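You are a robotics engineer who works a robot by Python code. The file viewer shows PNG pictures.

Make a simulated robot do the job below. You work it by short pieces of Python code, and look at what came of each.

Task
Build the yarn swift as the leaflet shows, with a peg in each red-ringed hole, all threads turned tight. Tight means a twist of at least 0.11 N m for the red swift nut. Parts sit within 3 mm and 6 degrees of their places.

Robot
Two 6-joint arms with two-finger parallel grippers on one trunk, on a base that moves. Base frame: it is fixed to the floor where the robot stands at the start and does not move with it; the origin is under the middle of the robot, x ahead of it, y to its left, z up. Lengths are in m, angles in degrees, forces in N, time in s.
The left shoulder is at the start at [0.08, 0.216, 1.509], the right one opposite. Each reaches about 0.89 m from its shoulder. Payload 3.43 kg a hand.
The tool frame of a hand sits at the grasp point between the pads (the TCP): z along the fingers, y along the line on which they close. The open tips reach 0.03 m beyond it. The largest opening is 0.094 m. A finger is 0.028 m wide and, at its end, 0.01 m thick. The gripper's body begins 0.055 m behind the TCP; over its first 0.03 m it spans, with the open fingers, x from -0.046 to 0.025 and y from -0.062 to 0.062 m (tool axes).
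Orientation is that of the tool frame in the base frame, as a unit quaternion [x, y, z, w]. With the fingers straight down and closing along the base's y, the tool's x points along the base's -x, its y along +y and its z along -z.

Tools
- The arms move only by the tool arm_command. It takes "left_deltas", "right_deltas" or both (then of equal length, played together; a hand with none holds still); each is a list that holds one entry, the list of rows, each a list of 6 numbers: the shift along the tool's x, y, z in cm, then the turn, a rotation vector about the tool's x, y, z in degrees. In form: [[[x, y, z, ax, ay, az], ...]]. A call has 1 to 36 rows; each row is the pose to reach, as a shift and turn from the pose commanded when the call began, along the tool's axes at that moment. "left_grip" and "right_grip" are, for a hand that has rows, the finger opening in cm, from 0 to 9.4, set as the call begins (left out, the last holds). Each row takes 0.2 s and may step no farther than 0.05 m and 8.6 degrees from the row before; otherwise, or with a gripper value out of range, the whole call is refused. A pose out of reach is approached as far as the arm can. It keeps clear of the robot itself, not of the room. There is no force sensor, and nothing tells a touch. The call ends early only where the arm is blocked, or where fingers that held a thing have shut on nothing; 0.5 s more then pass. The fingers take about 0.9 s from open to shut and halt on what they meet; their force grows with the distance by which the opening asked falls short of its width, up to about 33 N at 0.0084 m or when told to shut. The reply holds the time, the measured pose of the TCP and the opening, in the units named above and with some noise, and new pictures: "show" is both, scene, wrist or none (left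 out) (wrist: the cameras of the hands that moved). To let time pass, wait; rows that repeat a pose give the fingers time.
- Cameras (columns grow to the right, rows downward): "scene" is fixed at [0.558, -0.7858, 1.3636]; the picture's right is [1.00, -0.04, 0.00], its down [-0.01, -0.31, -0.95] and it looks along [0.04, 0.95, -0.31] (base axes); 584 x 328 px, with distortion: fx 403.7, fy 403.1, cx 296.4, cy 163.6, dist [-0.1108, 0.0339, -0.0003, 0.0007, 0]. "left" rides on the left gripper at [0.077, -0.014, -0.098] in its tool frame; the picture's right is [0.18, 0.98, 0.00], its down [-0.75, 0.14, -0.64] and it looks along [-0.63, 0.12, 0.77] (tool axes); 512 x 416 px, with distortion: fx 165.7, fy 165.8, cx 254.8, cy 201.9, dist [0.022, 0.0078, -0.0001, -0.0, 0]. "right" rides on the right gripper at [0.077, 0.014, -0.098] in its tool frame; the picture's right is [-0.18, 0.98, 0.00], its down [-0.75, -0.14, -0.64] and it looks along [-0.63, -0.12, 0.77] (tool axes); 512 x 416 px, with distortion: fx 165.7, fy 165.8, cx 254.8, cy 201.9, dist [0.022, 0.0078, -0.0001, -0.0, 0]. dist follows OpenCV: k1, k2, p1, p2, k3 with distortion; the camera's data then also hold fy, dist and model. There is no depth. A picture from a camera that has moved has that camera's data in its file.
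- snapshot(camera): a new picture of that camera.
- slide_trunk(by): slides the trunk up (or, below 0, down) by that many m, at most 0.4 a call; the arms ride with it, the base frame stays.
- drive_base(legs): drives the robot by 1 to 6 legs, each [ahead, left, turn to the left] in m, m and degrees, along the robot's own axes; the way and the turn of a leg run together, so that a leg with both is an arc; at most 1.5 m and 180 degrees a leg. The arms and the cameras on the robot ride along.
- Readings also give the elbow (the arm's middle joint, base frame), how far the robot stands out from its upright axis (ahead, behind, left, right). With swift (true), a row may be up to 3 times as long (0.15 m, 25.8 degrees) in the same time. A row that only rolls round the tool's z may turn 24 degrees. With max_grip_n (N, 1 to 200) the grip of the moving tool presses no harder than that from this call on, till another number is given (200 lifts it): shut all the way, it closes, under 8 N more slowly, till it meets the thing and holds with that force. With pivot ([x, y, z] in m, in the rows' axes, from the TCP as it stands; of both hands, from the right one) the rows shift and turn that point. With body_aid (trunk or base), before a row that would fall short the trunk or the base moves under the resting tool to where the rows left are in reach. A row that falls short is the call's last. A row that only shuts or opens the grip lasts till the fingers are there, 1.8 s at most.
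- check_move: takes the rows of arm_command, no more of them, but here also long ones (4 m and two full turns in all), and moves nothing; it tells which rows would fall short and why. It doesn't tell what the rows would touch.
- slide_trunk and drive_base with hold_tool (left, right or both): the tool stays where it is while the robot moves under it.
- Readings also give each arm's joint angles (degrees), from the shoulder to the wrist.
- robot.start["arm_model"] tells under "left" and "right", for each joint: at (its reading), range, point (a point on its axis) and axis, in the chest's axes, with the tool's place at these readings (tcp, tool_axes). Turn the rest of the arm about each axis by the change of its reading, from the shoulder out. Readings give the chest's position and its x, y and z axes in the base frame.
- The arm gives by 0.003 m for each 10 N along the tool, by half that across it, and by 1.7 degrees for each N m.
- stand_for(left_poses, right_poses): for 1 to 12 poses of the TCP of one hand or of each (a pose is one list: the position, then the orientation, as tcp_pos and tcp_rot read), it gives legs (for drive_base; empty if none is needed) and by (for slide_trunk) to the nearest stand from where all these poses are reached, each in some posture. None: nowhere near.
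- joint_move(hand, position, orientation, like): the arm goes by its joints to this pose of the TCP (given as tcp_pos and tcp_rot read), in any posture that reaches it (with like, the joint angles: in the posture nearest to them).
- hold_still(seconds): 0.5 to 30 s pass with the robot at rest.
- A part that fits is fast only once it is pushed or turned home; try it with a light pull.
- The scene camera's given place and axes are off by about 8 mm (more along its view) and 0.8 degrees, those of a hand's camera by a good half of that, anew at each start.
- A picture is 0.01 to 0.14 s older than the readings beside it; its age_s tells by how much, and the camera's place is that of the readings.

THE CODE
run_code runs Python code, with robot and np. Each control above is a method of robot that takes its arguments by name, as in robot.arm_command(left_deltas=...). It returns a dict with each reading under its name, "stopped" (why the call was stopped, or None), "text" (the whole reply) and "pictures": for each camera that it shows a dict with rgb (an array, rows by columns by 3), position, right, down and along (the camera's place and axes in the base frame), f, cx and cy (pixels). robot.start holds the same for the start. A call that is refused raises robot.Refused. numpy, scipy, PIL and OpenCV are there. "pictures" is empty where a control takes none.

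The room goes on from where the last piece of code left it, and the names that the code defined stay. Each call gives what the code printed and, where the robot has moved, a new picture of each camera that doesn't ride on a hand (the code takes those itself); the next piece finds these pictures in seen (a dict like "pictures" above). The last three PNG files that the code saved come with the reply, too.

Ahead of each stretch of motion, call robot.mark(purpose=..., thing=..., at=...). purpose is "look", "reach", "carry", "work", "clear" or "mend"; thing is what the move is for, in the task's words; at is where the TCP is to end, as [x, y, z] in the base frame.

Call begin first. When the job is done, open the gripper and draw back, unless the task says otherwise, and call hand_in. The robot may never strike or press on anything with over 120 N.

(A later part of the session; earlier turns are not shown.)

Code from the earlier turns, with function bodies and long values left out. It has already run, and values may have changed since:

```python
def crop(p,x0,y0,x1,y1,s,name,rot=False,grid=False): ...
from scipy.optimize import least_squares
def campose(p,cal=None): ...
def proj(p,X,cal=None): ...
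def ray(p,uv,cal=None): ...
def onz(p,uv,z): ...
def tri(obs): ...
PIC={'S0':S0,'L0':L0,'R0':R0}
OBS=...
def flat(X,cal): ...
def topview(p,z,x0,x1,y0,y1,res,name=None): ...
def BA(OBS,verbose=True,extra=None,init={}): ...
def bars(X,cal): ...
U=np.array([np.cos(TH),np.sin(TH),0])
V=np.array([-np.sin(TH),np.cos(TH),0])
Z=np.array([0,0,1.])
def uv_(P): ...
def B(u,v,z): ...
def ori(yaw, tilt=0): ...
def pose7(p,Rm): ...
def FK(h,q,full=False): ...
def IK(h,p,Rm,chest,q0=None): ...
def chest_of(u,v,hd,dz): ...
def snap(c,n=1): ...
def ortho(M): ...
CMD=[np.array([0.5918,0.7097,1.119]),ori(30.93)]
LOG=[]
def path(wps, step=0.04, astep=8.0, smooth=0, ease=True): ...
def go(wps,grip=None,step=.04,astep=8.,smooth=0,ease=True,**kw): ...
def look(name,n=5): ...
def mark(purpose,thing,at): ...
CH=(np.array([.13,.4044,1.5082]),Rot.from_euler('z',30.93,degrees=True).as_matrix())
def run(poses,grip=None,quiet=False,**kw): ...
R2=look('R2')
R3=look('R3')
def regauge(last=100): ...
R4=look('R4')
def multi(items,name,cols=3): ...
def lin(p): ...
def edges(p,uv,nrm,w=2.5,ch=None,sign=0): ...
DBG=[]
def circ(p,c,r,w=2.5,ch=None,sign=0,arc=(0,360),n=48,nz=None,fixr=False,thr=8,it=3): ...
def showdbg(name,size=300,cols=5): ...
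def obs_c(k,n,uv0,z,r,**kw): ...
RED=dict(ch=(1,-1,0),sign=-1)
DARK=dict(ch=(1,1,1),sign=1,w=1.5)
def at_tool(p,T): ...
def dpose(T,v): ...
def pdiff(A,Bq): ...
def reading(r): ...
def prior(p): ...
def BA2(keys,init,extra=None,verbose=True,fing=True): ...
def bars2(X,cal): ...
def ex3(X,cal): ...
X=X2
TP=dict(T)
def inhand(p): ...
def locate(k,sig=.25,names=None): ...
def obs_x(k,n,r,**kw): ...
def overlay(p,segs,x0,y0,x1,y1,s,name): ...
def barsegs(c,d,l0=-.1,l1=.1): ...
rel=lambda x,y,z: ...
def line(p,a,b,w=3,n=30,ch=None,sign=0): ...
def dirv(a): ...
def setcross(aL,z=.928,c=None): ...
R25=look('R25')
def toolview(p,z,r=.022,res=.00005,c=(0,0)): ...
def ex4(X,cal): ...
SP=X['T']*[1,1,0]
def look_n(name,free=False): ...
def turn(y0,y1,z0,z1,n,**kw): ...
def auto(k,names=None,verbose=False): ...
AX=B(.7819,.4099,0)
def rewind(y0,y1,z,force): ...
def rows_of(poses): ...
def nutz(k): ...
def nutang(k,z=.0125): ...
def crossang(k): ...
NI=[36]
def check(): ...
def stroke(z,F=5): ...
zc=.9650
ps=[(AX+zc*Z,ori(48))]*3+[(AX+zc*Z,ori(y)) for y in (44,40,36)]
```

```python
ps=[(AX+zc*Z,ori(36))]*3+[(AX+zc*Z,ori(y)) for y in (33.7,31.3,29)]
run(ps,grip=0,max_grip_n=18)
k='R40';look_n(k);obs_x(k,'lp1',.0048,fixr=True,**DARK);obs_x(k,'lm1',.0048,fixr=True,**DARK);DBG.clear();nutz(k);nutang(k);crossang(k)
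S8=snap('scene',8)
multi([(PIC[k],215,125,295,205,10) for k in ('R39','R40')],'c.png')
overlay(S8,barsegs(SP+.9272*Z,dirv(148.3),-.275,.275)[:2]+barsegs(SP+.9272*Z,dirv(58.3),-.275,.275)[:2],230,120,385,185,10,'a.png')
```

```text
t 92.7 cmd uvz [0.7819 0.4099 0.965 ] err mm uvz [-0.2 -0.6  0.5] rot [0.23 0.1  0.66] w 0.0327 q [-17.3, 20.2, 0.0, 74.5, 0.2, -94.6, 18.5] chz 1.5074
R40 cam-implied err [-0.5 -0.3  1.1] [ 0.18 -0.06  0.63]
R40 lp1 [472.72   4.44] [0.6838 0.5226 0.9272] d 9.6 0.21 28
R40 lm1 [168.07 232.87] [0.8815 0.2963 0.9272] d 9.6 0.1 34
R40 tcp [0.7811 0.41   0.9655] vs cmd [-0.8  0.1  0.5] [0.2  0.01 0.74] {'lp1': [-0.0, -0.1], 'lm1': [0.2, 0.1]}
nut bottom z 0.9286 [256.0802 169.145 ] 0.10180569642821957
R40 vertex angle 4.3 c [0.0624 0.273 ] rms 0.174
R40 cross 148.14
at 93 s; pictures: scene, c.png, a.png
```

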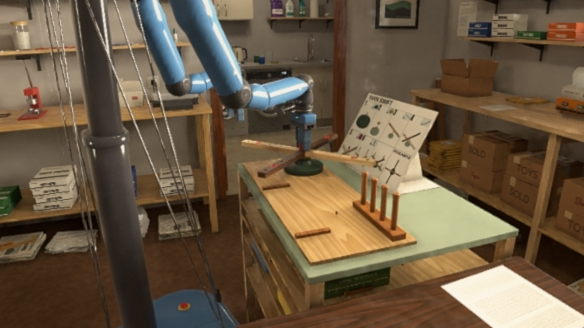

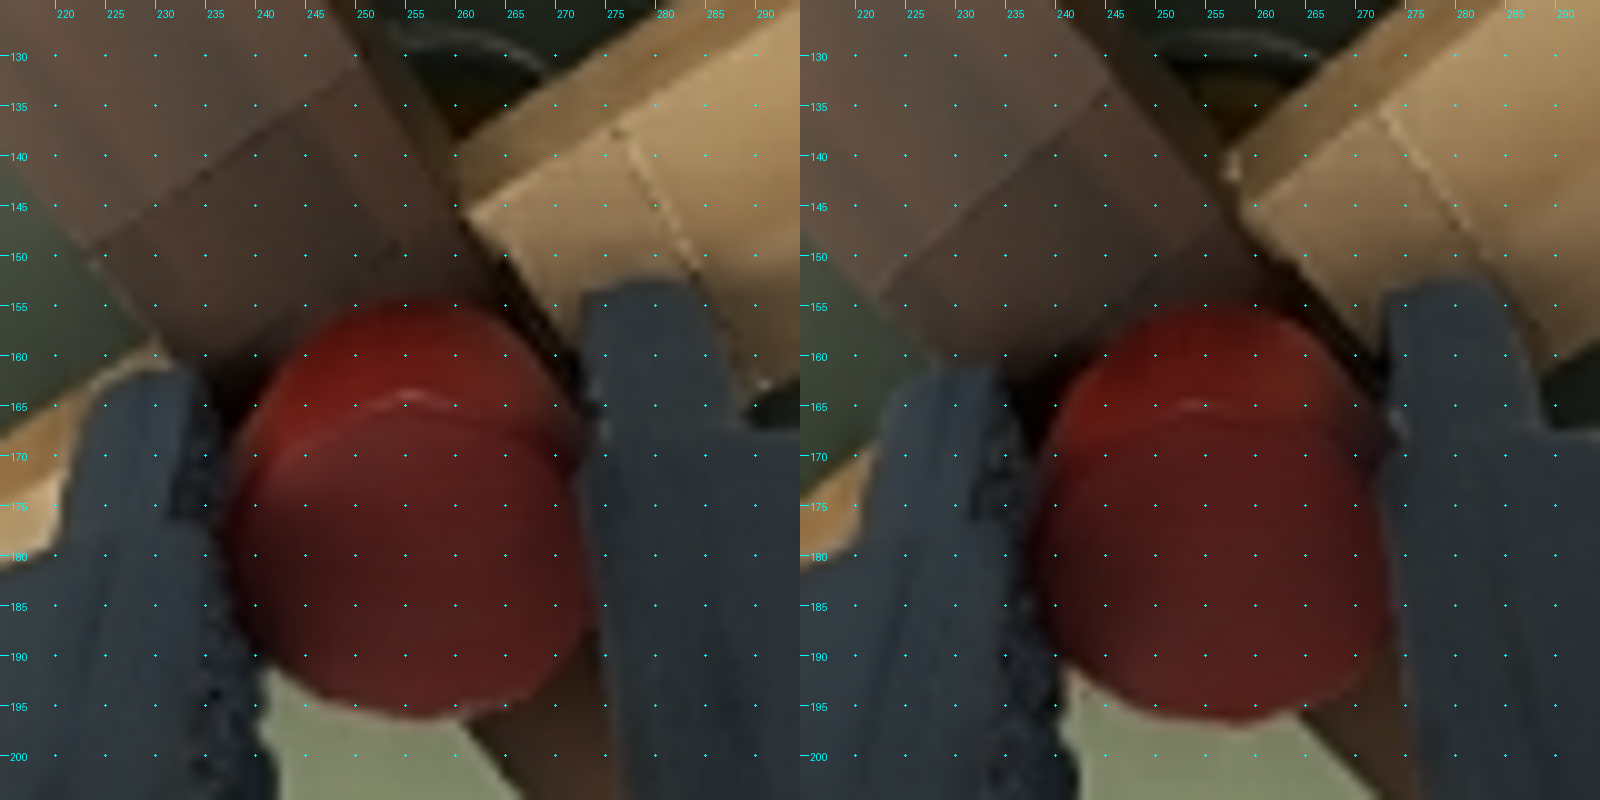

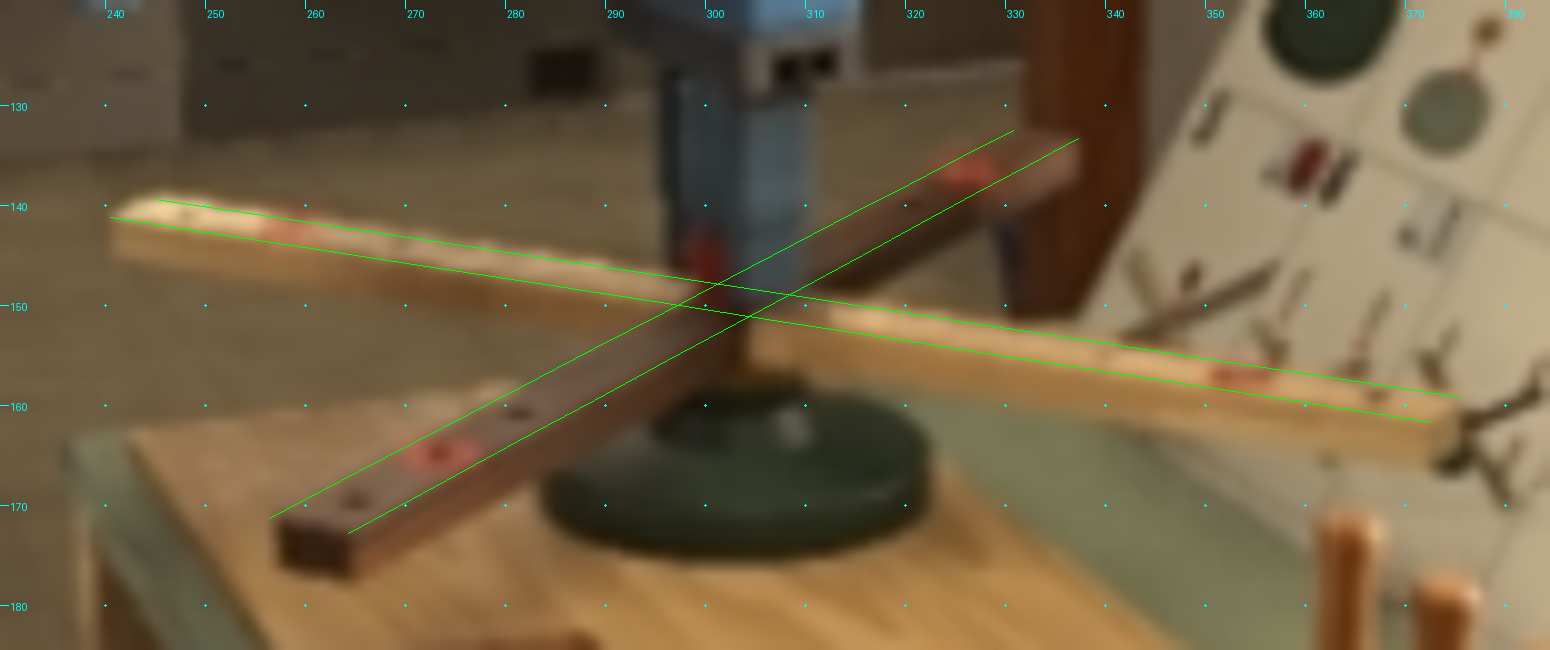

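```python
setcross(148.25,.9272)
def cyl(p,c,ax,r,h0,h1,w=3,n=14,free_ax=False,thr=6,**kw):
    # silhouette fit of a cylinder: gives lateral offset at h0 and h1, and radius
    o,_=campose(p);res=[]
    v=(c-o)-ax*((c-o)@ax);D=np.linalg.norm(v);v/=D;l=np.cross(ax,v)
    out=[]
    for s in (-1,1):
        t=c+r*(s*l*np.sqrt(1-(r/D)**2)-v*r/D);hs=np.linspace(h0,h1,n);P=t+hs[:,None]*ax
        uv=proj(p,P);tg=proj(p,P+ax*1e-3)-uv;nr=np.c_[tg[:,1],-tg[:,0]];nr/=np.linalg.norm(nr,axis=1)[:,None]
        nr*=np.sign(((proj(p,P+s*l*1e-3)-uv)*nr).sum(1))[:,None]
        e,sg,ok=edges(p,uv,nr,w,**kw);ok&=sg>thr;_,d=ray(p,e[ok]);y=D*np.arctan2(d@l,d@v)
        f=least_squares(lambda q:q[0]+q[1]*(hs[ok]-h0)/(h1-h0)-y,[s*r,0],loss='cauchy',f_scale=.0002).x
        out.append((f[0],f[0]+f[1]));res.append((e[ok],uv[::s]))
    DBG.append((p,np.vstack([r_[0] for r_ in res]),np.vstack([r_[1] for r_ in res])))
    out=np.array(out);return out.mean(0),(out[1]-out[0])/2,l
p=at_tool(R25,TP['R25']);c=B(.827,.0203,.8678)
print(cyl(p,c,Z,.008,.01,.07,w=4))
p=at_tool(R2,TP['R2'])
for i in range(4): print(cyl(p,c-.055*i*V,Z,.008,.02,.07,w=2))
p=at_tool(R4,TP['R4']);print(cyl(p,c,Z,.008,.02,.07,w=3))
p=at_tool(R3,TP['R3']);print(cyl(p,c,Z,.008,.005,.04,w=2));print(cyl(p,c-.055*V,Z,.008,.005,.04,w=2))
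showdbg('a.png',380,4)
def ringseg(c,r,ax=Z):
    e1=np.cross(V,ax);e1/=np.linalg.norm(e1);e2=np.cross(ax,e1);a=np.linspace(0,2*np.pi,25);return c+r*(np.cos(a)[:,None]*e1+np.sin(a)[:,None]*e2)
overlay(at_tool(R25,TP['R25']),[ringseg(c,.008),ringseg(c+.08*Z,.008),ringseg(c+.094*Z,.01),ringseg(c+.1*Z,.007)],60,80,240,195,8,'b.png')
for nm,P_,y in [('peg4',c,12),('peg1',c-.165*V,5),('dp2',X['dp2'],50),('lp2',X['lp2'],65),('lm2',X['lm2'],28),('dm2',X['dm2'],40)]:
    O=ori(y,30)
    for dz in (0,.07): q_,e=IK('right',P_+(.05+dz)*Z-.015*O[:,2],O,CH);print(nm,q_.round(0),round(e,1))
```

```text
(array([0.0004, 0.0006]), array([0.0078, 0.008 ]), array([-0.1055,  0.9944,  0.    ]))
(array([-0.0001,  0.    ]), array([0.0075, 0.0074]), array([ 0.6861,  0.7275, -0.    ]))
(array([-0.    , -0.0001]), array([0.0072, 0.0074]), array([ 0.7407,  0.6719, -0.    ]))
(array([0.    , 0.0002]), array([0.0073, 0.0075]), array([ 0.7787,  0.6274, -0.    ]))
(array([0.0002, 0.0002]), array([0.0074, 0.0077]), array([ 0.8063,  0.5915, -0.    ]))
(array([0.0004, 0.0003]), array([0.0078, 0.0077]), array([-0.7339,  0.6793,  0.    ]))
(array([-0.0001,  0.0001]), array([0.0076, 0.0077]), array([-0.0314,  0.9995,  0.    ]))
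(array([-0.,  0.]), array([0.0075, 0.0076]), array([ 0.2391,  0.971 , -0.    ]))
peg4 [ 34.   2.   0.  87.   9. -61. -18.] 0.0
peg4 [ 34.   2.   0. 100.   8. -73. -16.] 0.0
peg1 [ 53.  16.   0.  70.  15. -59. -32.] 0.0
peg1 [ 53.  15.   0.  84.  14. -72. -28.] 0.0
dp2 [-21.  40.   0.  41.  -1. -51.   2.] 0.0
dp2 [-21.  37.   0.  58.  -1. -66.   2.] 0.0
lp2 [-43.   4.   0.  96.  -5. -70.  10.] 0.0
lp2 [-43.   6.   0. 107.  -5. -83.   9.] 0.0
lm2 [  3.  14.   0.  83.   0. -67.  -1.] 0.0
lm2 [  3.  15.   0.  94.   0. -79.  -1.] 0.0
dm2 [-12. -29.   0. 125.  -2. -66.   3.] 0.0
dm2 [-12. -28.   0. 137.  -1. -79.   3.] 0.0
at 93 s; pictures: a.png, b.png
```

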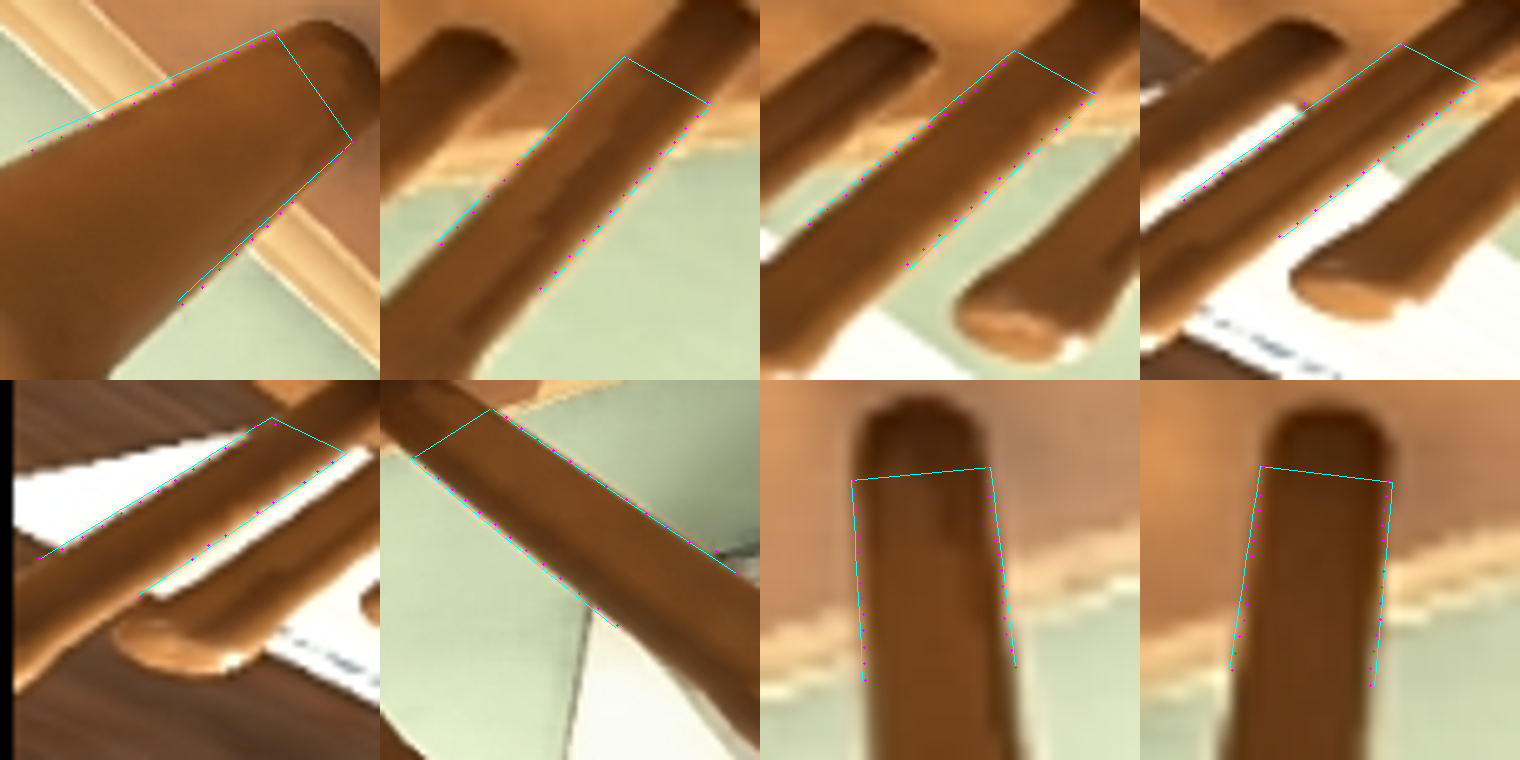

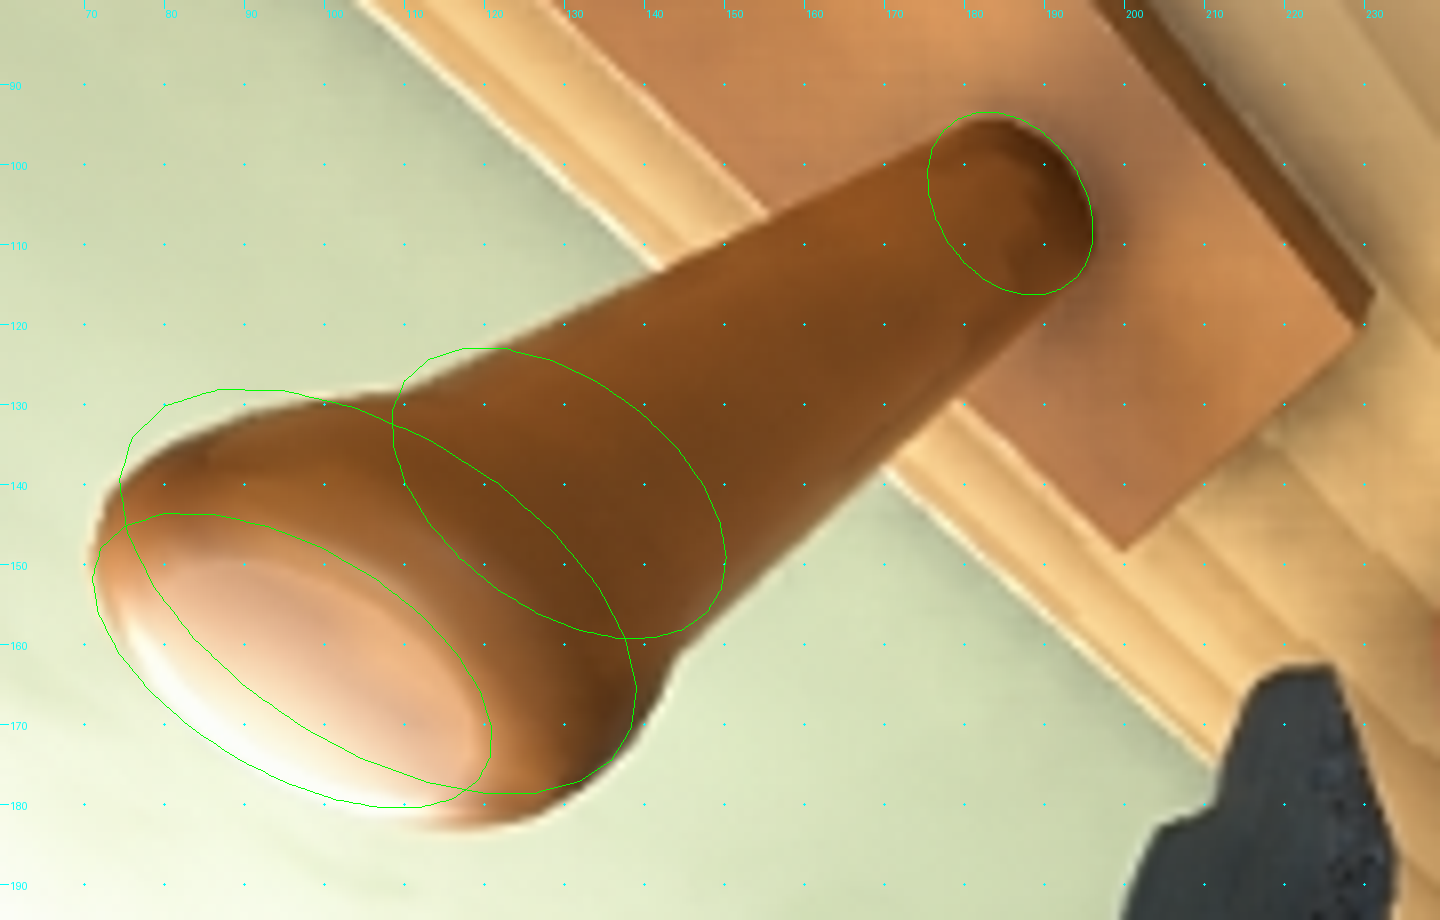

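```python
PEG=[B(.827,.0204-.055*i,.8678) for i in range(4)]
for i in range(4): X['pg%d'%i]=PEG[i]
HG=.05;ZG=.012
def pegpose(base,yaw): O=ori(yaw,30);return base+HG*Z-ZG*O[:,2],O
mark('clear','red swift nut',AX+1.01*Z)
run([(AX+.9655*Z,ori(29.3))]*3,grip=4.3);LOG[-1]['free']=False
go([(AX+1.0*Z,ori(29.3),.025),(AX+B(-.01,-.05,1.02),ori(27,6))],smooth=.7,ease=False)
R41=look_n('R41',True)
g,O=pegpose(PEG[0],14)
mark('reach','peg',g)
go([(B(.775,.12,1.02),ori(17,27)),(g-.075*O[:,2],O),(g-.045*O[:,2],O,.025)],smooth=1,grip=3.6)
R42=look_n('R42',True)
crop(R41,0,0,512,300,3,'a.png',grid=20)
p=at_tool(R42,prior(R42)[0]);print(cyl(p,PEG[0],Z,.008,.005,.04,w=2.5));DBG.clear()
overlay(p,[ringseg(c,.008) for c in PEG],0,0,512,300,3,'b.png')
```

```text
t 93.7 cmd uvz [0.7819 0.4099 0.9655] err mm uvz [ 0.4 -0.7  0.4] rot [ 0.12  0.11 -0.12] w 0.0423 q [-17.2, 20.3, 0.0, 74.4, 0.2, -94.6, 19.0] chz 1.5074
t 94.8 cmd uvz [0.7719 0.3599 1.02  ] err mm uvz [2.4 0.7 1.6] rot [0.1  0.21 0.11] w 0.0423 q [-13.3, 12.6, 0.0, 95.4, -1.6, -102.4, 16.6] chz 1.5074
R41 cam-implied err [0.6 0.5 2.7] [0.05 0.23 0.14]
t 97.5 cmd uvz [0.7985 0.0219 0.9672] err mm uvz [ 0.3 -1.8 -0.3] rot [-0.05  0.12  0.01] w 0.0373 q [36.5, -0.8, 0.0, 97.3, 10.5, -68.4, -21.1] chz 1.5074
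R42 cam-implied err [ 0.2 -1.6 -0.5] [0.04 0.06 0.12]
(array([0.0002, 0.0002]), array([0.0077, 0.0077]), array([-0.1598,  0.9871,  0.    ]))
at 98 s; pictures: scene, a.png, b.png
```

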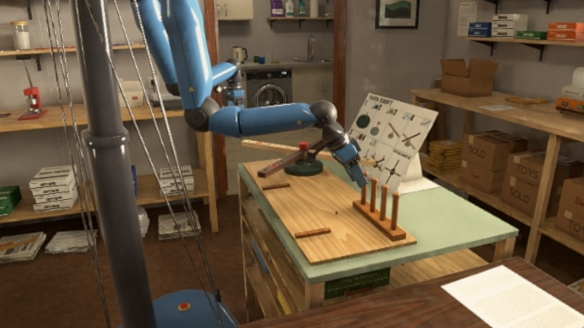

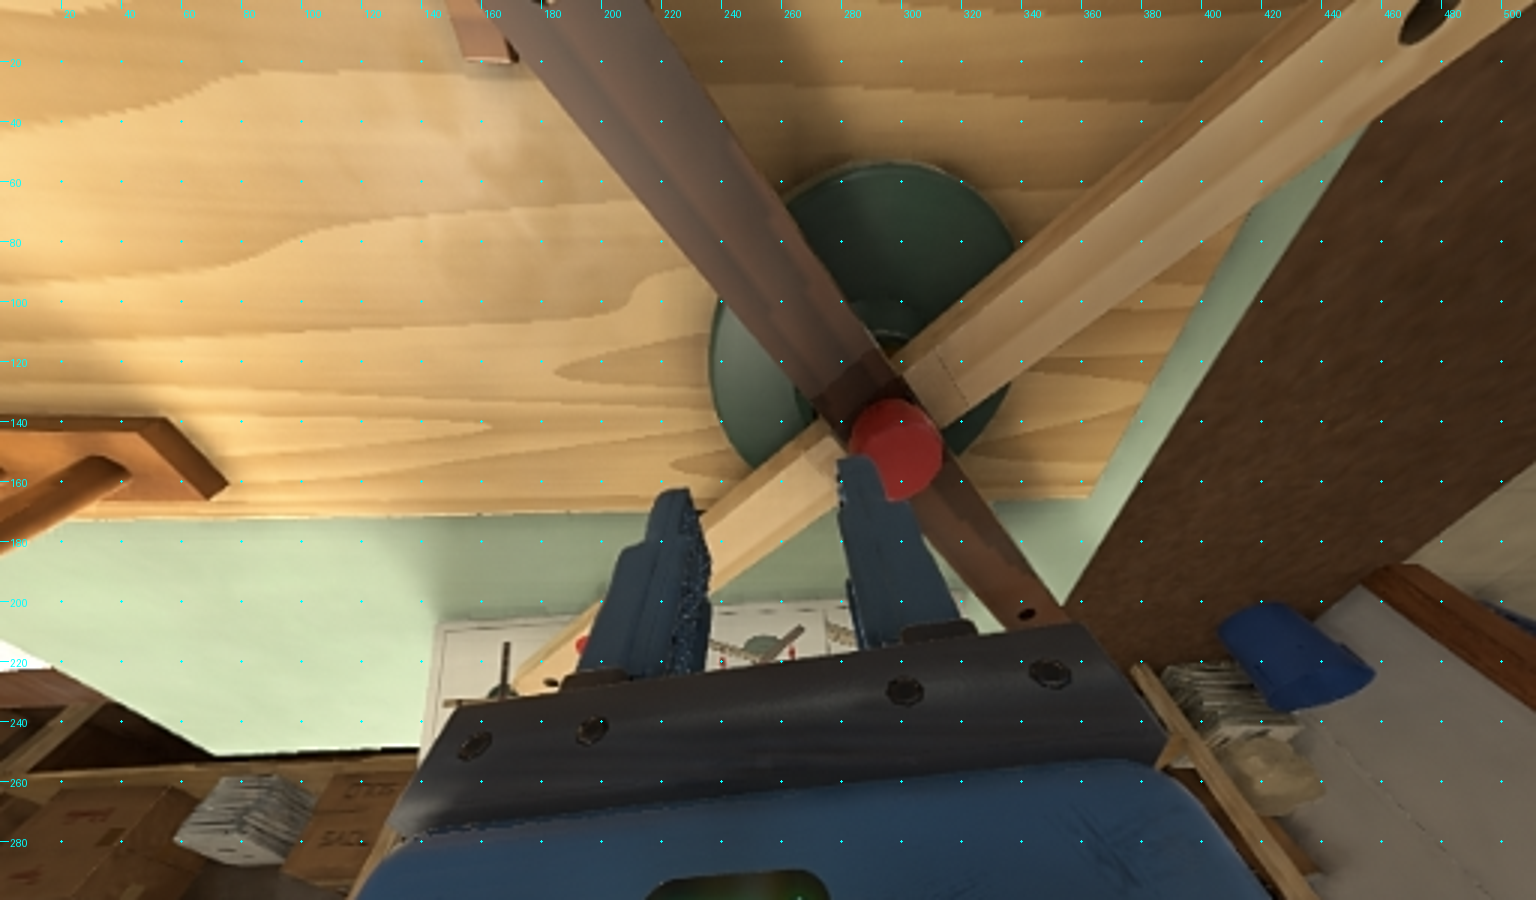

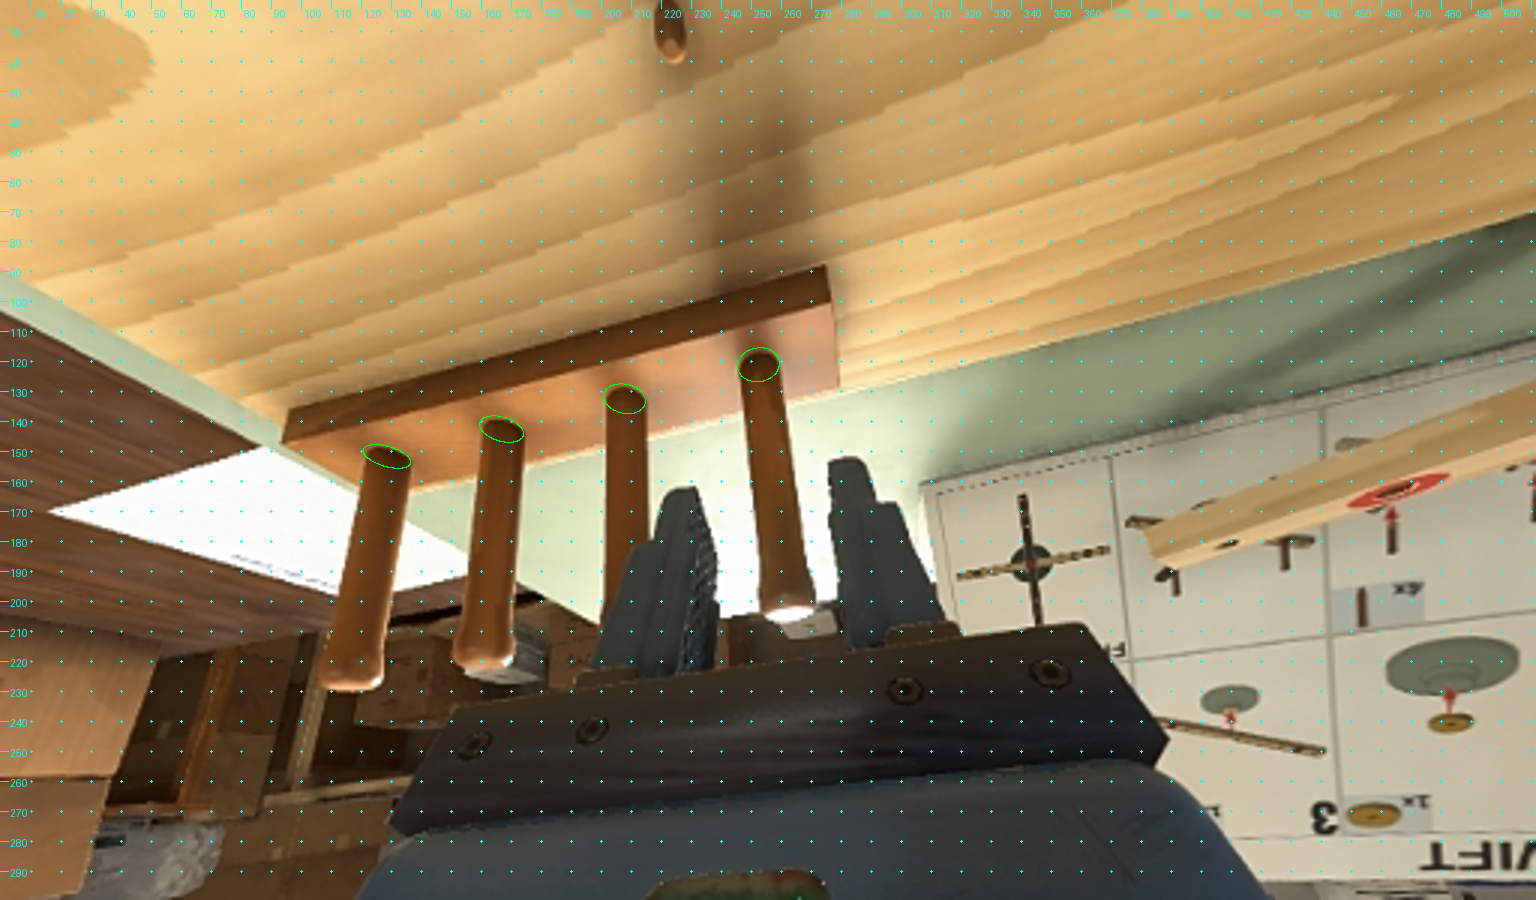

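```python
def toolang(T): return np.degrees(np.arctan2(T[1][1,0],T[1][0,0]))-17
def pegobs(k,idx):
    T0=prior(PIC[k])[0];a=toolang(T0);p=at_tool(PIC[k],T0)
    for i in idx:
        d=campose(p)[0]-PEG[i];a=np.degrees(np.arctan2(d@V,d@U))
        o=circ(p,PEG[i],.0078,arc=(a-85,a+85),fixr=True,w=2,ch=(1,1,1),sign=1);OBS[k]['pg%d'%i]=tuple(o[0])
g=g+.001*V
run([(g-s*O[:,2],O) for s in (.033,.015,.004,0)])
R43=look_n('R43',True);pegobs('R43',range(4));p=locate('R43')
run([(g,O)],grip=0,max_grip_n=25);LOG[-1]['free']=False
R44=look_n('R44');pegobs('R44',range(4));p=locate('R44');showdbg('b.png',250,4)
Tt=TP['R44'];PH=Tt[1].T@(PEG[0]-Tt[0]);PA=Tt[1].T@Z;print(PH,PA)
mark('carry','peg',pegpose(X['dp2'],50)[0])
run([(g+s*Z,O) for s in (.004,.012,.024,.04)])
R45=look_n('R45',True)
overlay(inhand(R45),[ringseg(PH,.008,PA),ringseg(PH-.016*PA,.0045,PA)],205,80,305,200,10,'a.png')
```

```text
t 98.7 cmd uvz [0.821  0.0217 0.9282] err mm uvz [-1.5  0.   0.8] rot [-0.05  0.12  0.01] w 0.0373 q [35.2, 2.8, 0.0, 86.3, 10.4, -60.9, -21.2] chz 1.5074
R43 cam-implied err [-0.7 -0.6  0.5] [-0.03  0.06 -0.  ]
R43 tcp [0.8186 0.0209 0.928 ] vs cmd [-2.4 -0.8 -0.2] [-0.04  0.07  0.01] {'pg0': [0.0, -0.1], 'pg1': [-0.0, -0.0], 'pg2': [-0.1, -0.0], 'pg3': [0.0, 0.1]}
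t 99.9 cmd uvz [0.821  0.0217 0.9282] err mm uvz [-1.   0.3  1.1] rot [-0.05  0.12  0.01] w 0.019 q [35.1, 2.9, 0.0, 86.2, 10.3, -60.9, -21.1] chz 1.5074
R44 cam-implied err [-0.2 -0.3  0.8] [-0.04  0.09  0.01]
R44 tcp [0.8191 0.0214 0.9284] vs cmd [-1.9 -0.4  0.3] [-0.05  0.11  0.02] {'pg0': [0.0, -0.1], 'pg1': [-0.0, 0.0], 'pg2': [-0.1, -0.0], 'pg3': [0.1, 0.1]}
[ 0.0233 -0.0005  0.0566] [-0.4983 -0.001  -0.867 ]
t 101.1 cmd uvz [0.821  0.0217 0.9682] err mm uvz [ 0.1 -0.3  0.1] rot [-0.05  0.12  0.01] w 0.019 q [35.0, 2.5, 0.0, 93.8, 9.7, -67.9, -19.6] chz 1.5074
R45 cam-implied err [-0.1 -0.6  0.3] [-0.17  0.05  0.06]
at 101 s; pictures: scene, b.png, a.png
```

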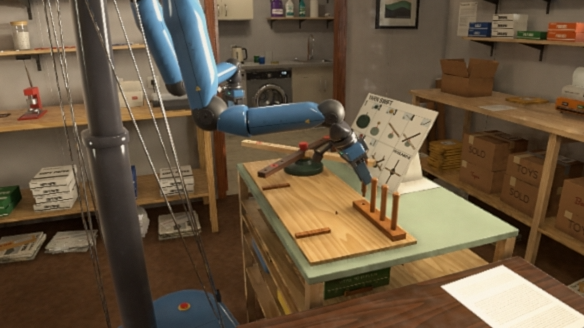

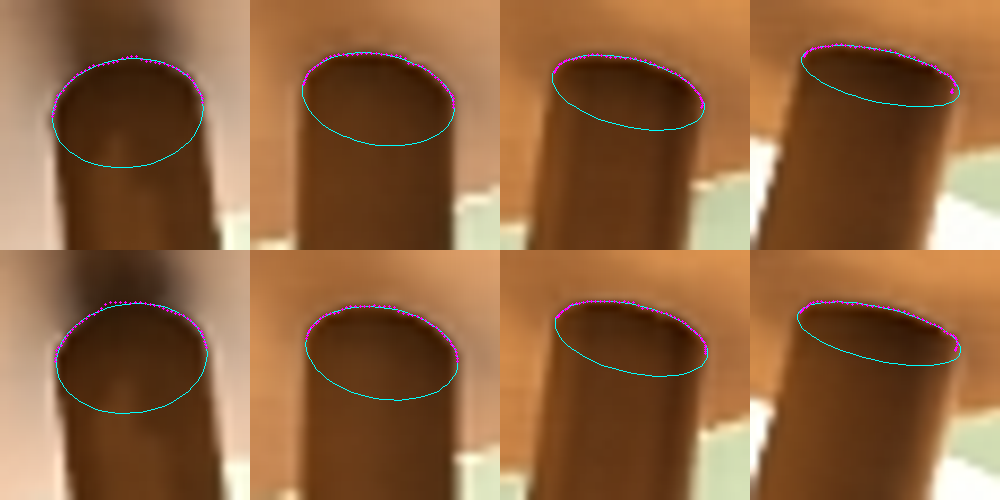

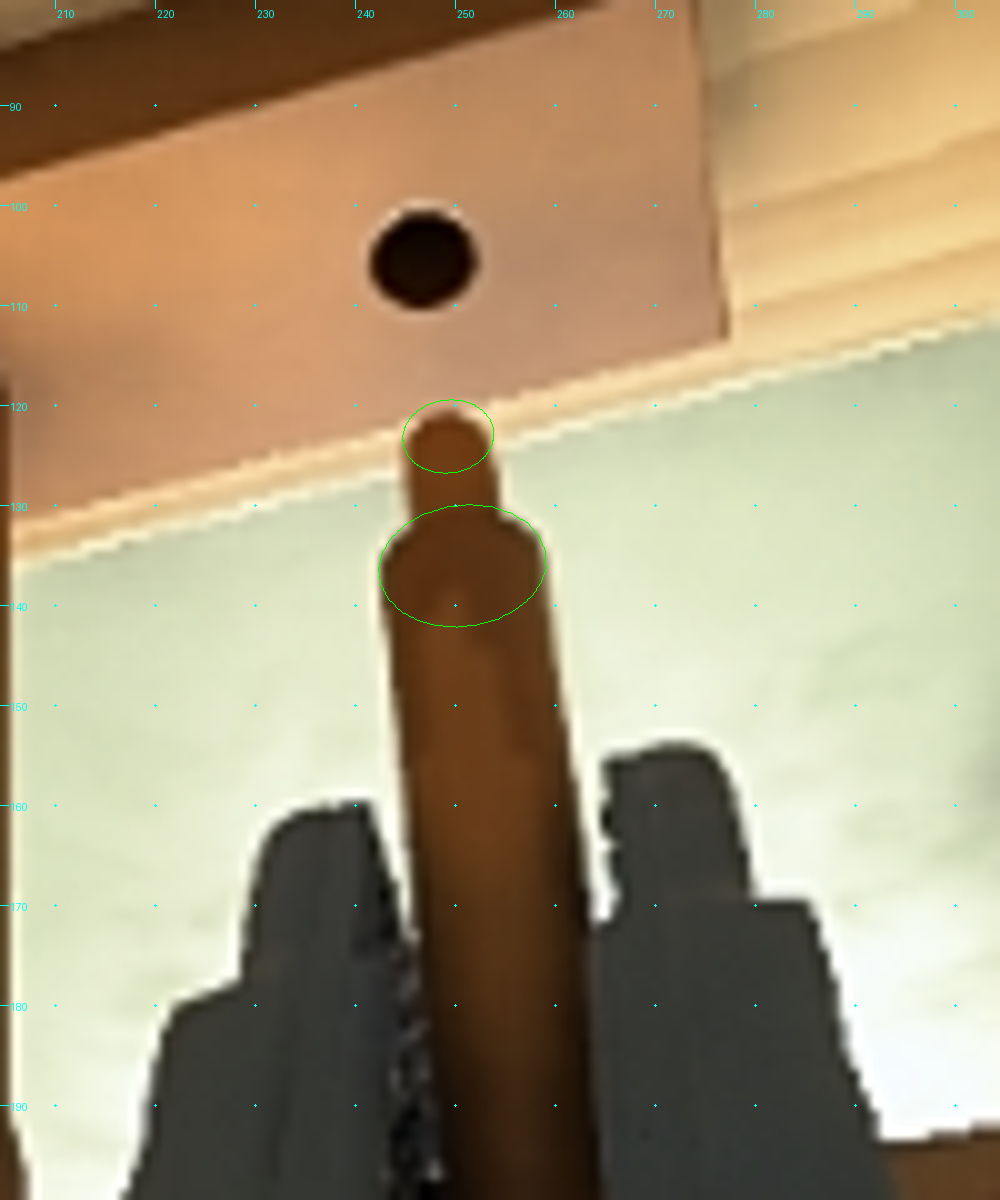

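```python
pegobs('R45',range(1,4));p=locate('R45')
o=circ(p,PEG[0],.006,**DARK);print('hole - peg',uv_(o[1]-PEG[0])*1e3,o[2:])
OBS['R45']['pg0']=tuple(o[0]);T45=TP['R45'];p=locate('R45',names=['pg0'])
for Tt in (T45,TP['R45']): print('peg axis - hole',uv_(Tt[0]+Tt[1]@PH-PEG[0])*1e3)
ph=inhand(R45)
print(cyl(ph,PH,PA,.008,.003,.028,w=2));print(cyl(ph,PH,PA,.0045,-.012,-.008,w=1.5))
o=circ(ph,PH,.0078,nz=PA,arc=[(-100,-50),(30,80)],fixr=True,w=1.5);print(o)
o=circ(ph,PH-.0145*PA,.004,nz=PA,arc=(-80,60),fixr=True,w=1.5);print(o)
showdbg('b.png',300,4)
```

```text
R45 tcp [0.8196 0.0216 0.9673] vs cmd [-1.5 -0.1 -0.9] [-0.06  0.07  0.01] {'pg1': [-0.0, -0.1], 'pg2': [0.1, 0.0], 'pg3': [-0.1, -0.1]}
hole - peg [ 0.3487 -0.298   0.    ] (np.float64(0.005420771089586232), 0.09042002147825053, 48)
R45 tcp [0.8195 0.0219 0.9672] vs cmd [-1.5  0.2 -1. ] [-0.07  0.07  0.02] {'pg0': [-0.0, -0.1]}
peg axis - hole [ 0.533  0.269 38.874]
peg axis - hole [ 0.4643  0.5114 38.727 ]
(array([-0.0001,  0.0002]), array([0.0078, 0.0078]), array([-0.0962,  0.9939,  0.0541]))
(array([-0.0002, -0.0001]), array([0.0045, 0.0045]), array([-0.0962,  0.9939,  0.0541]))
(array([250.5384, 140.3747]), array([ 0.0188, -0.0017,  0.0592]), 0.0078, 0.10079277821448243, 26)
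(array([248.9425, 127.85  ]), array([ 0.027 , -0.0018,  0.0712]), 0.004, 0.3133994617161145, 45)
at 101 s; pictures: b.png
```

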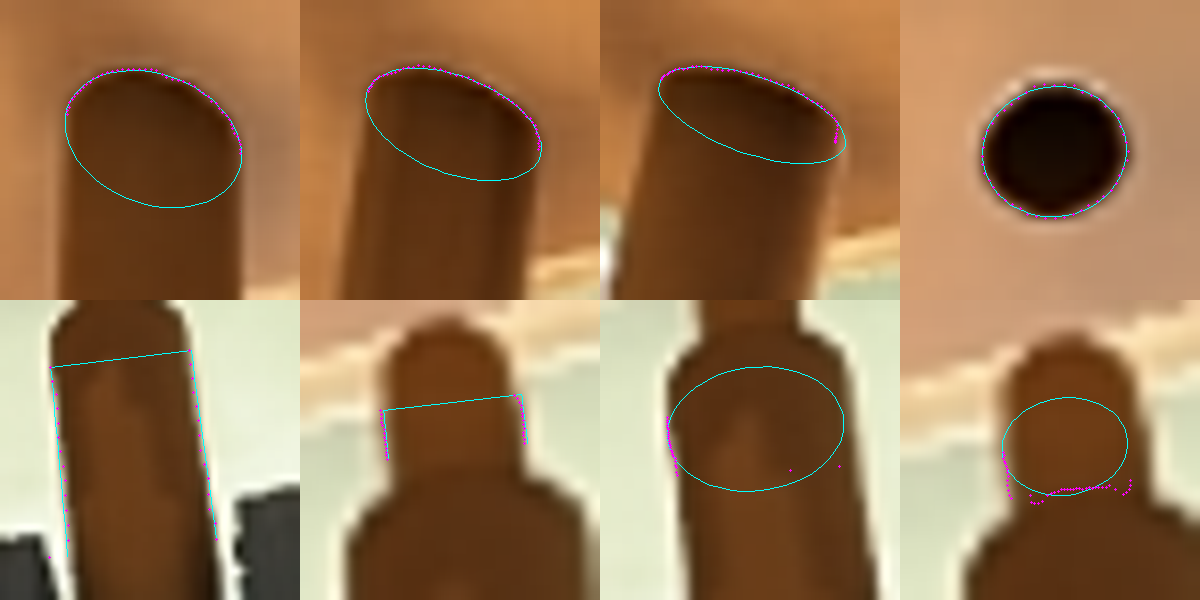

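```python
def over(hole,yaw,h): O=ori(yaw,30);return X[hole]+h*Z-O@PH,O
PH=PH+.0003*np.array([-.866,0,.5])
t,O2=over('dp2',50,.024)
go([(g+B(.003,.03,.085),ori(17,30)),(B(.87,.28,1.045),ori(33,30)),(t+B(-.003,-.015,.03),O2),(t,O2,.018)],smooth=.9,step=.047)
R46=look_n('R46',True);auto('R46',verbose=True)
p=at_tool(R46,prior(R46)[0])
overlay(p,[ringseg(X[n],.0048) for n in('dp1','dp2','dp3')],0,0,512,300,3,'b.png')
overlay(inhand(R46),[ringseg(PH,.008,PA),ringseg(PH-.024*PA,.0045,PA)],205,80,305,170,10,'a.png')
```

```text
t 104.5 cmd uvz [0.9253 0.5377 1.0118] err mm uvz [-0.2  0.9 -0.4] rot [ 0.06  0.09 -0.02] w 0.019 q [-20.6, 38.3, 0.0, 47.8, -0.7, -56.2, 1.7] chz 1.5074
R46 cam-implied err [ 0.4  0.  -1.3] [ 0.    0.02 -0.05]
dp1 [225.3  66.9] [0.8969 0.5098 0.9272] (np.float64(0.0049908748185616275), 0.10933113313203946, 48)
dp2 [248.8 119.7] [0.935  0.5431 0.9272] (np.float64(0.012616353104266937), 0.07930719139262082, 43)
dp3 [261.7 149. ] [0.9727 0.5759 0.9272] (np.float64(0.004809112804296965), 0.10444868604165918, 31)
at 104 s; pictures: scene, b.png, a.png
```

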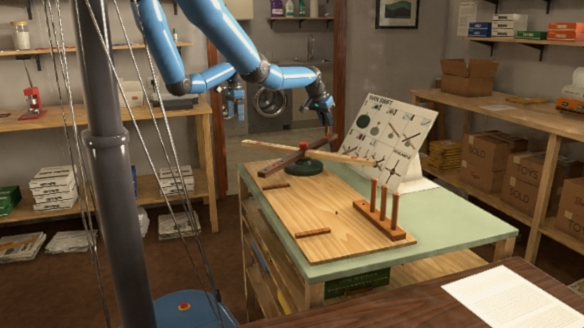

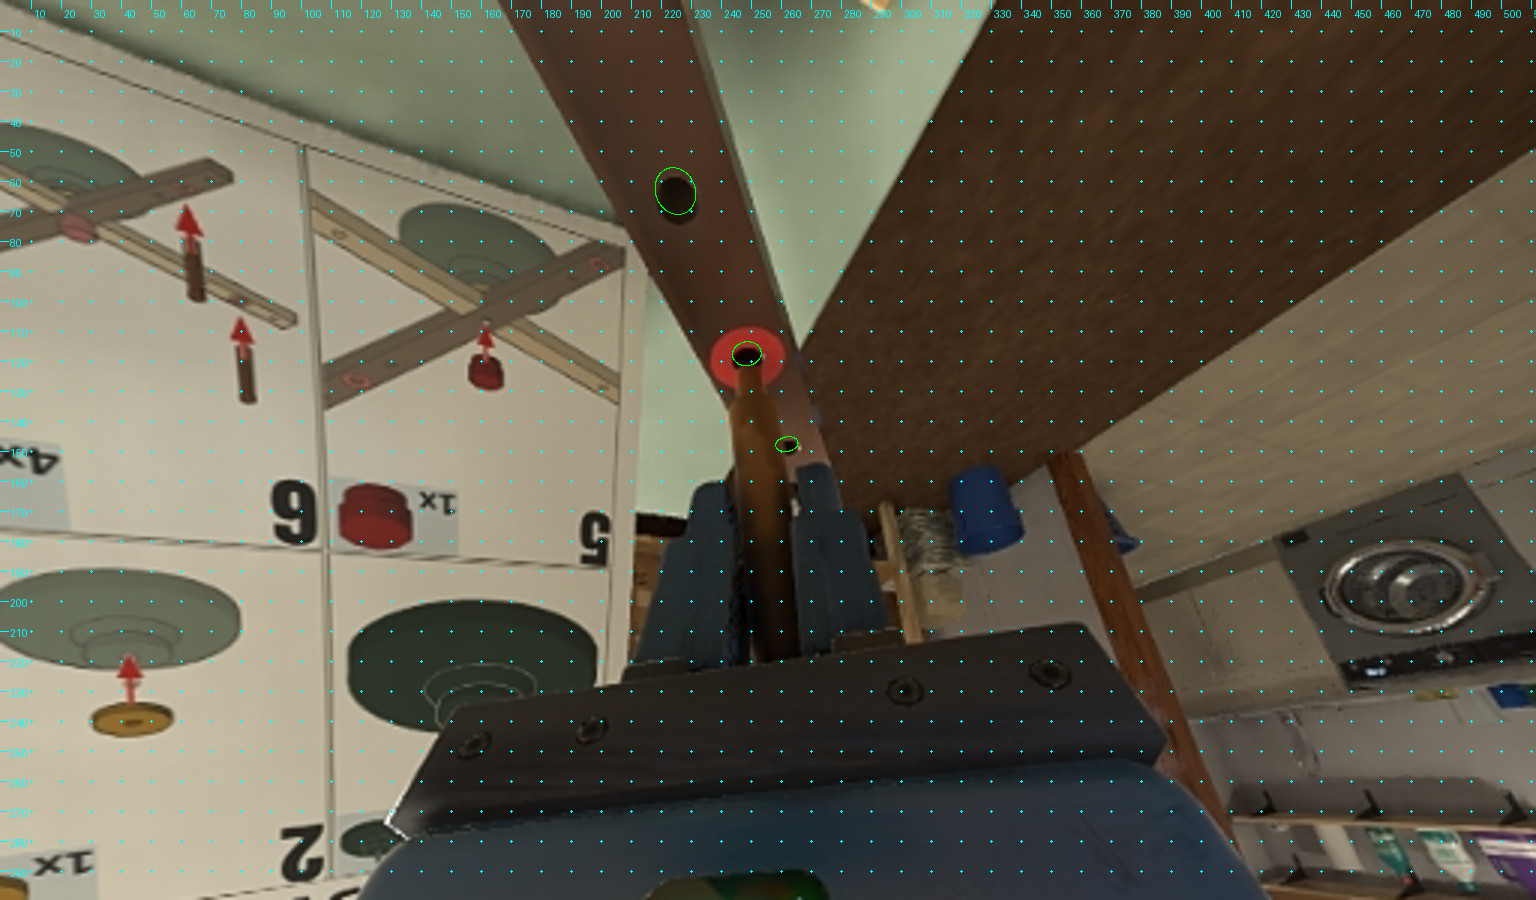

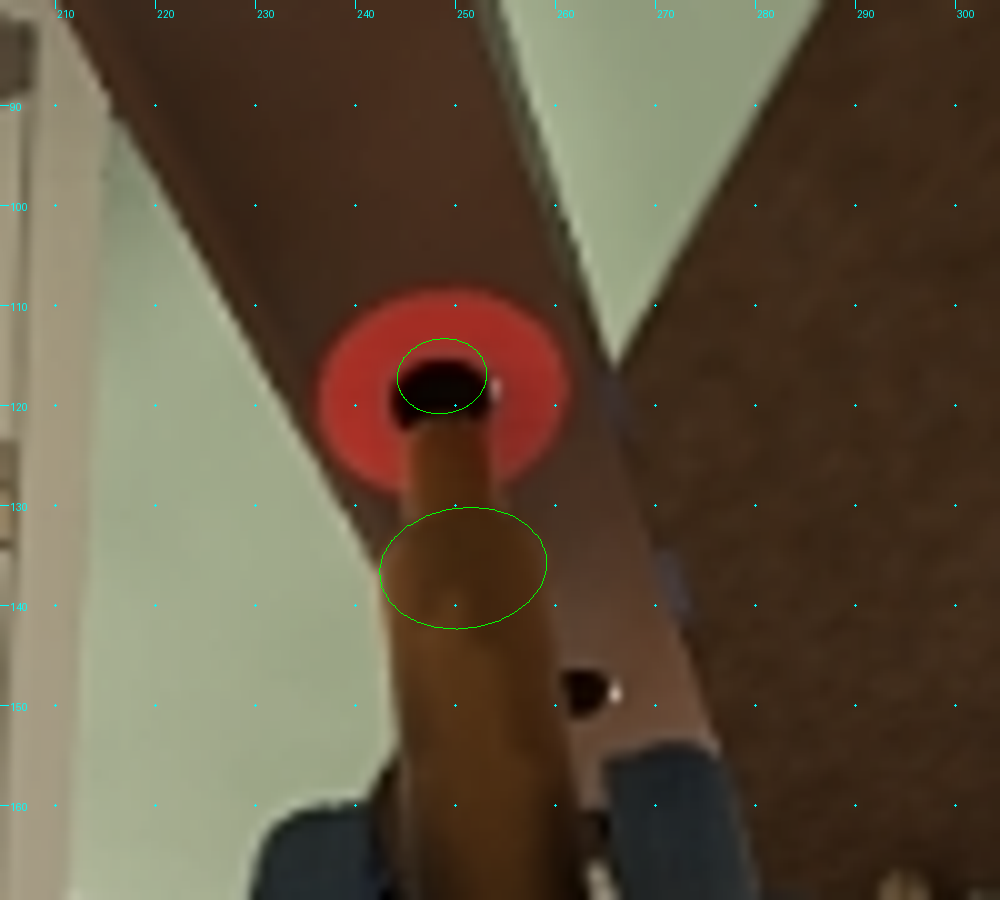

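```python
ARM={'dp':58.25,'lp':148.25,'dm':238.25,'lm':328.25}
def holefit(k,arm,show=True):
    T0=prior(PIC[k])[0];p=at_tool(PIC[k],T0);ob={};d=campose(p)[0]-X[arm+'2'];a=np.degrees(np.arctan2(d@V,d@U))
    o=circ(p,X[arm+'2'],.0123,w=4,arc=(a-140,a+140),**RED);ob[0]=o[0];rr=o[2];zr=X[arm+'2'][2];sh=o[1]-X[arm+'2']
    for n,s in (('1',-.05),('3',.05)):
        try:
            o=circ(p,X[arm+n]+sh,.0048,ch=(1,1,1),sign=1,w=2.5)
            if o[3]<.2 and o[4]>=28 and abs(o[2]-.0048)<.0005: ob[s]=o[0]
        except Exception: pass
    cz=campose(p)[0][2]
    def f(v):
        d=dirv(v[3])+np.radians(v[4])*Z;r=[(proj(p,v[:3]+s*d)-u)/(.12 if s==0 else .2) for s,u in ob.items()]
        return np.r_[np.ravel(r),(rr*(cz-v[2])/(cz-zr)-.01228)/.00012,(v[3]-ARM[arm])/1,v[4]/.35,(v[2]-.928)/.0015,(np.linalg.norm((v[:3]-SP)[:2])-.2)/.001]
    s=least_squares(f,np.r_[X[arm+'2'],ARM[arm],0],x_scale=[.001]*3+[.3,.3]);sd=np.sqrt(np.diag(np.linalg.inv(s.jac.T@s.jac)))
    h=s.x[:3];sh=T0[0]+T0[1]@PH;ax=T0[1]@PA;tip=sh-.015*ax
    print('holes',list(ob),'hole',uv_(h),s.x[3:],'sd',sd[:3]*1e3,'res',s.fun.round(1));print('hole - tip mm',uv_(h-tip)*1e3,'lean',uv_(ax))
    if show: showdbg('b.png',300)
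    DBG.clear()
    return h,h-tip
h,dd=holefit('R46','dp')
```

```text
holes [0, -0.05, 0.05] hole [0.9333 0.5422 0.9291] [58.0845 -0.3104] sd [0.3316 0.3008 0.5078] res [-0.5 -0.   0.2 -0.2  0.7  0.5  1.1 -0.2 -0.9  0.7  0.8]
hole - tip mm [ 0.6855  0.0599 -6.5664] lean [-0.0004 -0.0023  1.    ]
at 104 s; pictures: b.png
```

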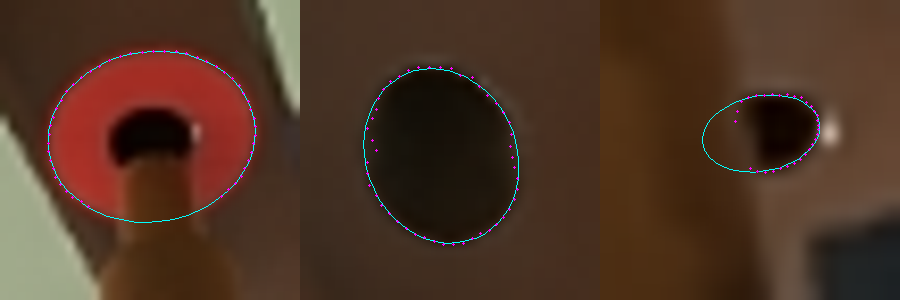

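```python
t0_=CMD[0]+dd*[1,1,0];dz=dd[2]
run([(t0_+s*Z,O2) for s in (dz*.4,dz*.8,dz-.001,dz-.0025,dz-.004)])
R47=look_n('R47');S9=snap('scene',6)
h2,dd2=holefit('R47','dp',False)
multi([(R46,220,95,280,155,13),(R47,220,95,280,155,13)],'a.png')
```

```text
t 105.7 cmd uvz [0.926  0.5377 1.0013] err mm uvz [ 0.6 -0.6 -1.3] rot [ 0.06  0.09 -0.02] w 0.019 q [-20.4, 39.2, 0.0, 44.2, -0.7, -53.5, 1.6] chz 1.5074
R47 cam-implied err [0.6 0.4 0.2] [-0.08  0.01 -0.05]
holes [0, -0.05] hole [0.9333 0.5416 0.9292] [57.8314 -0.149 ] sd [0.3423 0.3116 0.4863] res [ 0.2  0.3 -0.2 -0.3  1.4 -0.4 -0.4  0.8  0.4]
hole - tip mm [-0.5234 -0.2267  4.0832] lean [-0.0002 -0.0017  1.    ]
at 106 s; pictures: scene, a.png
```

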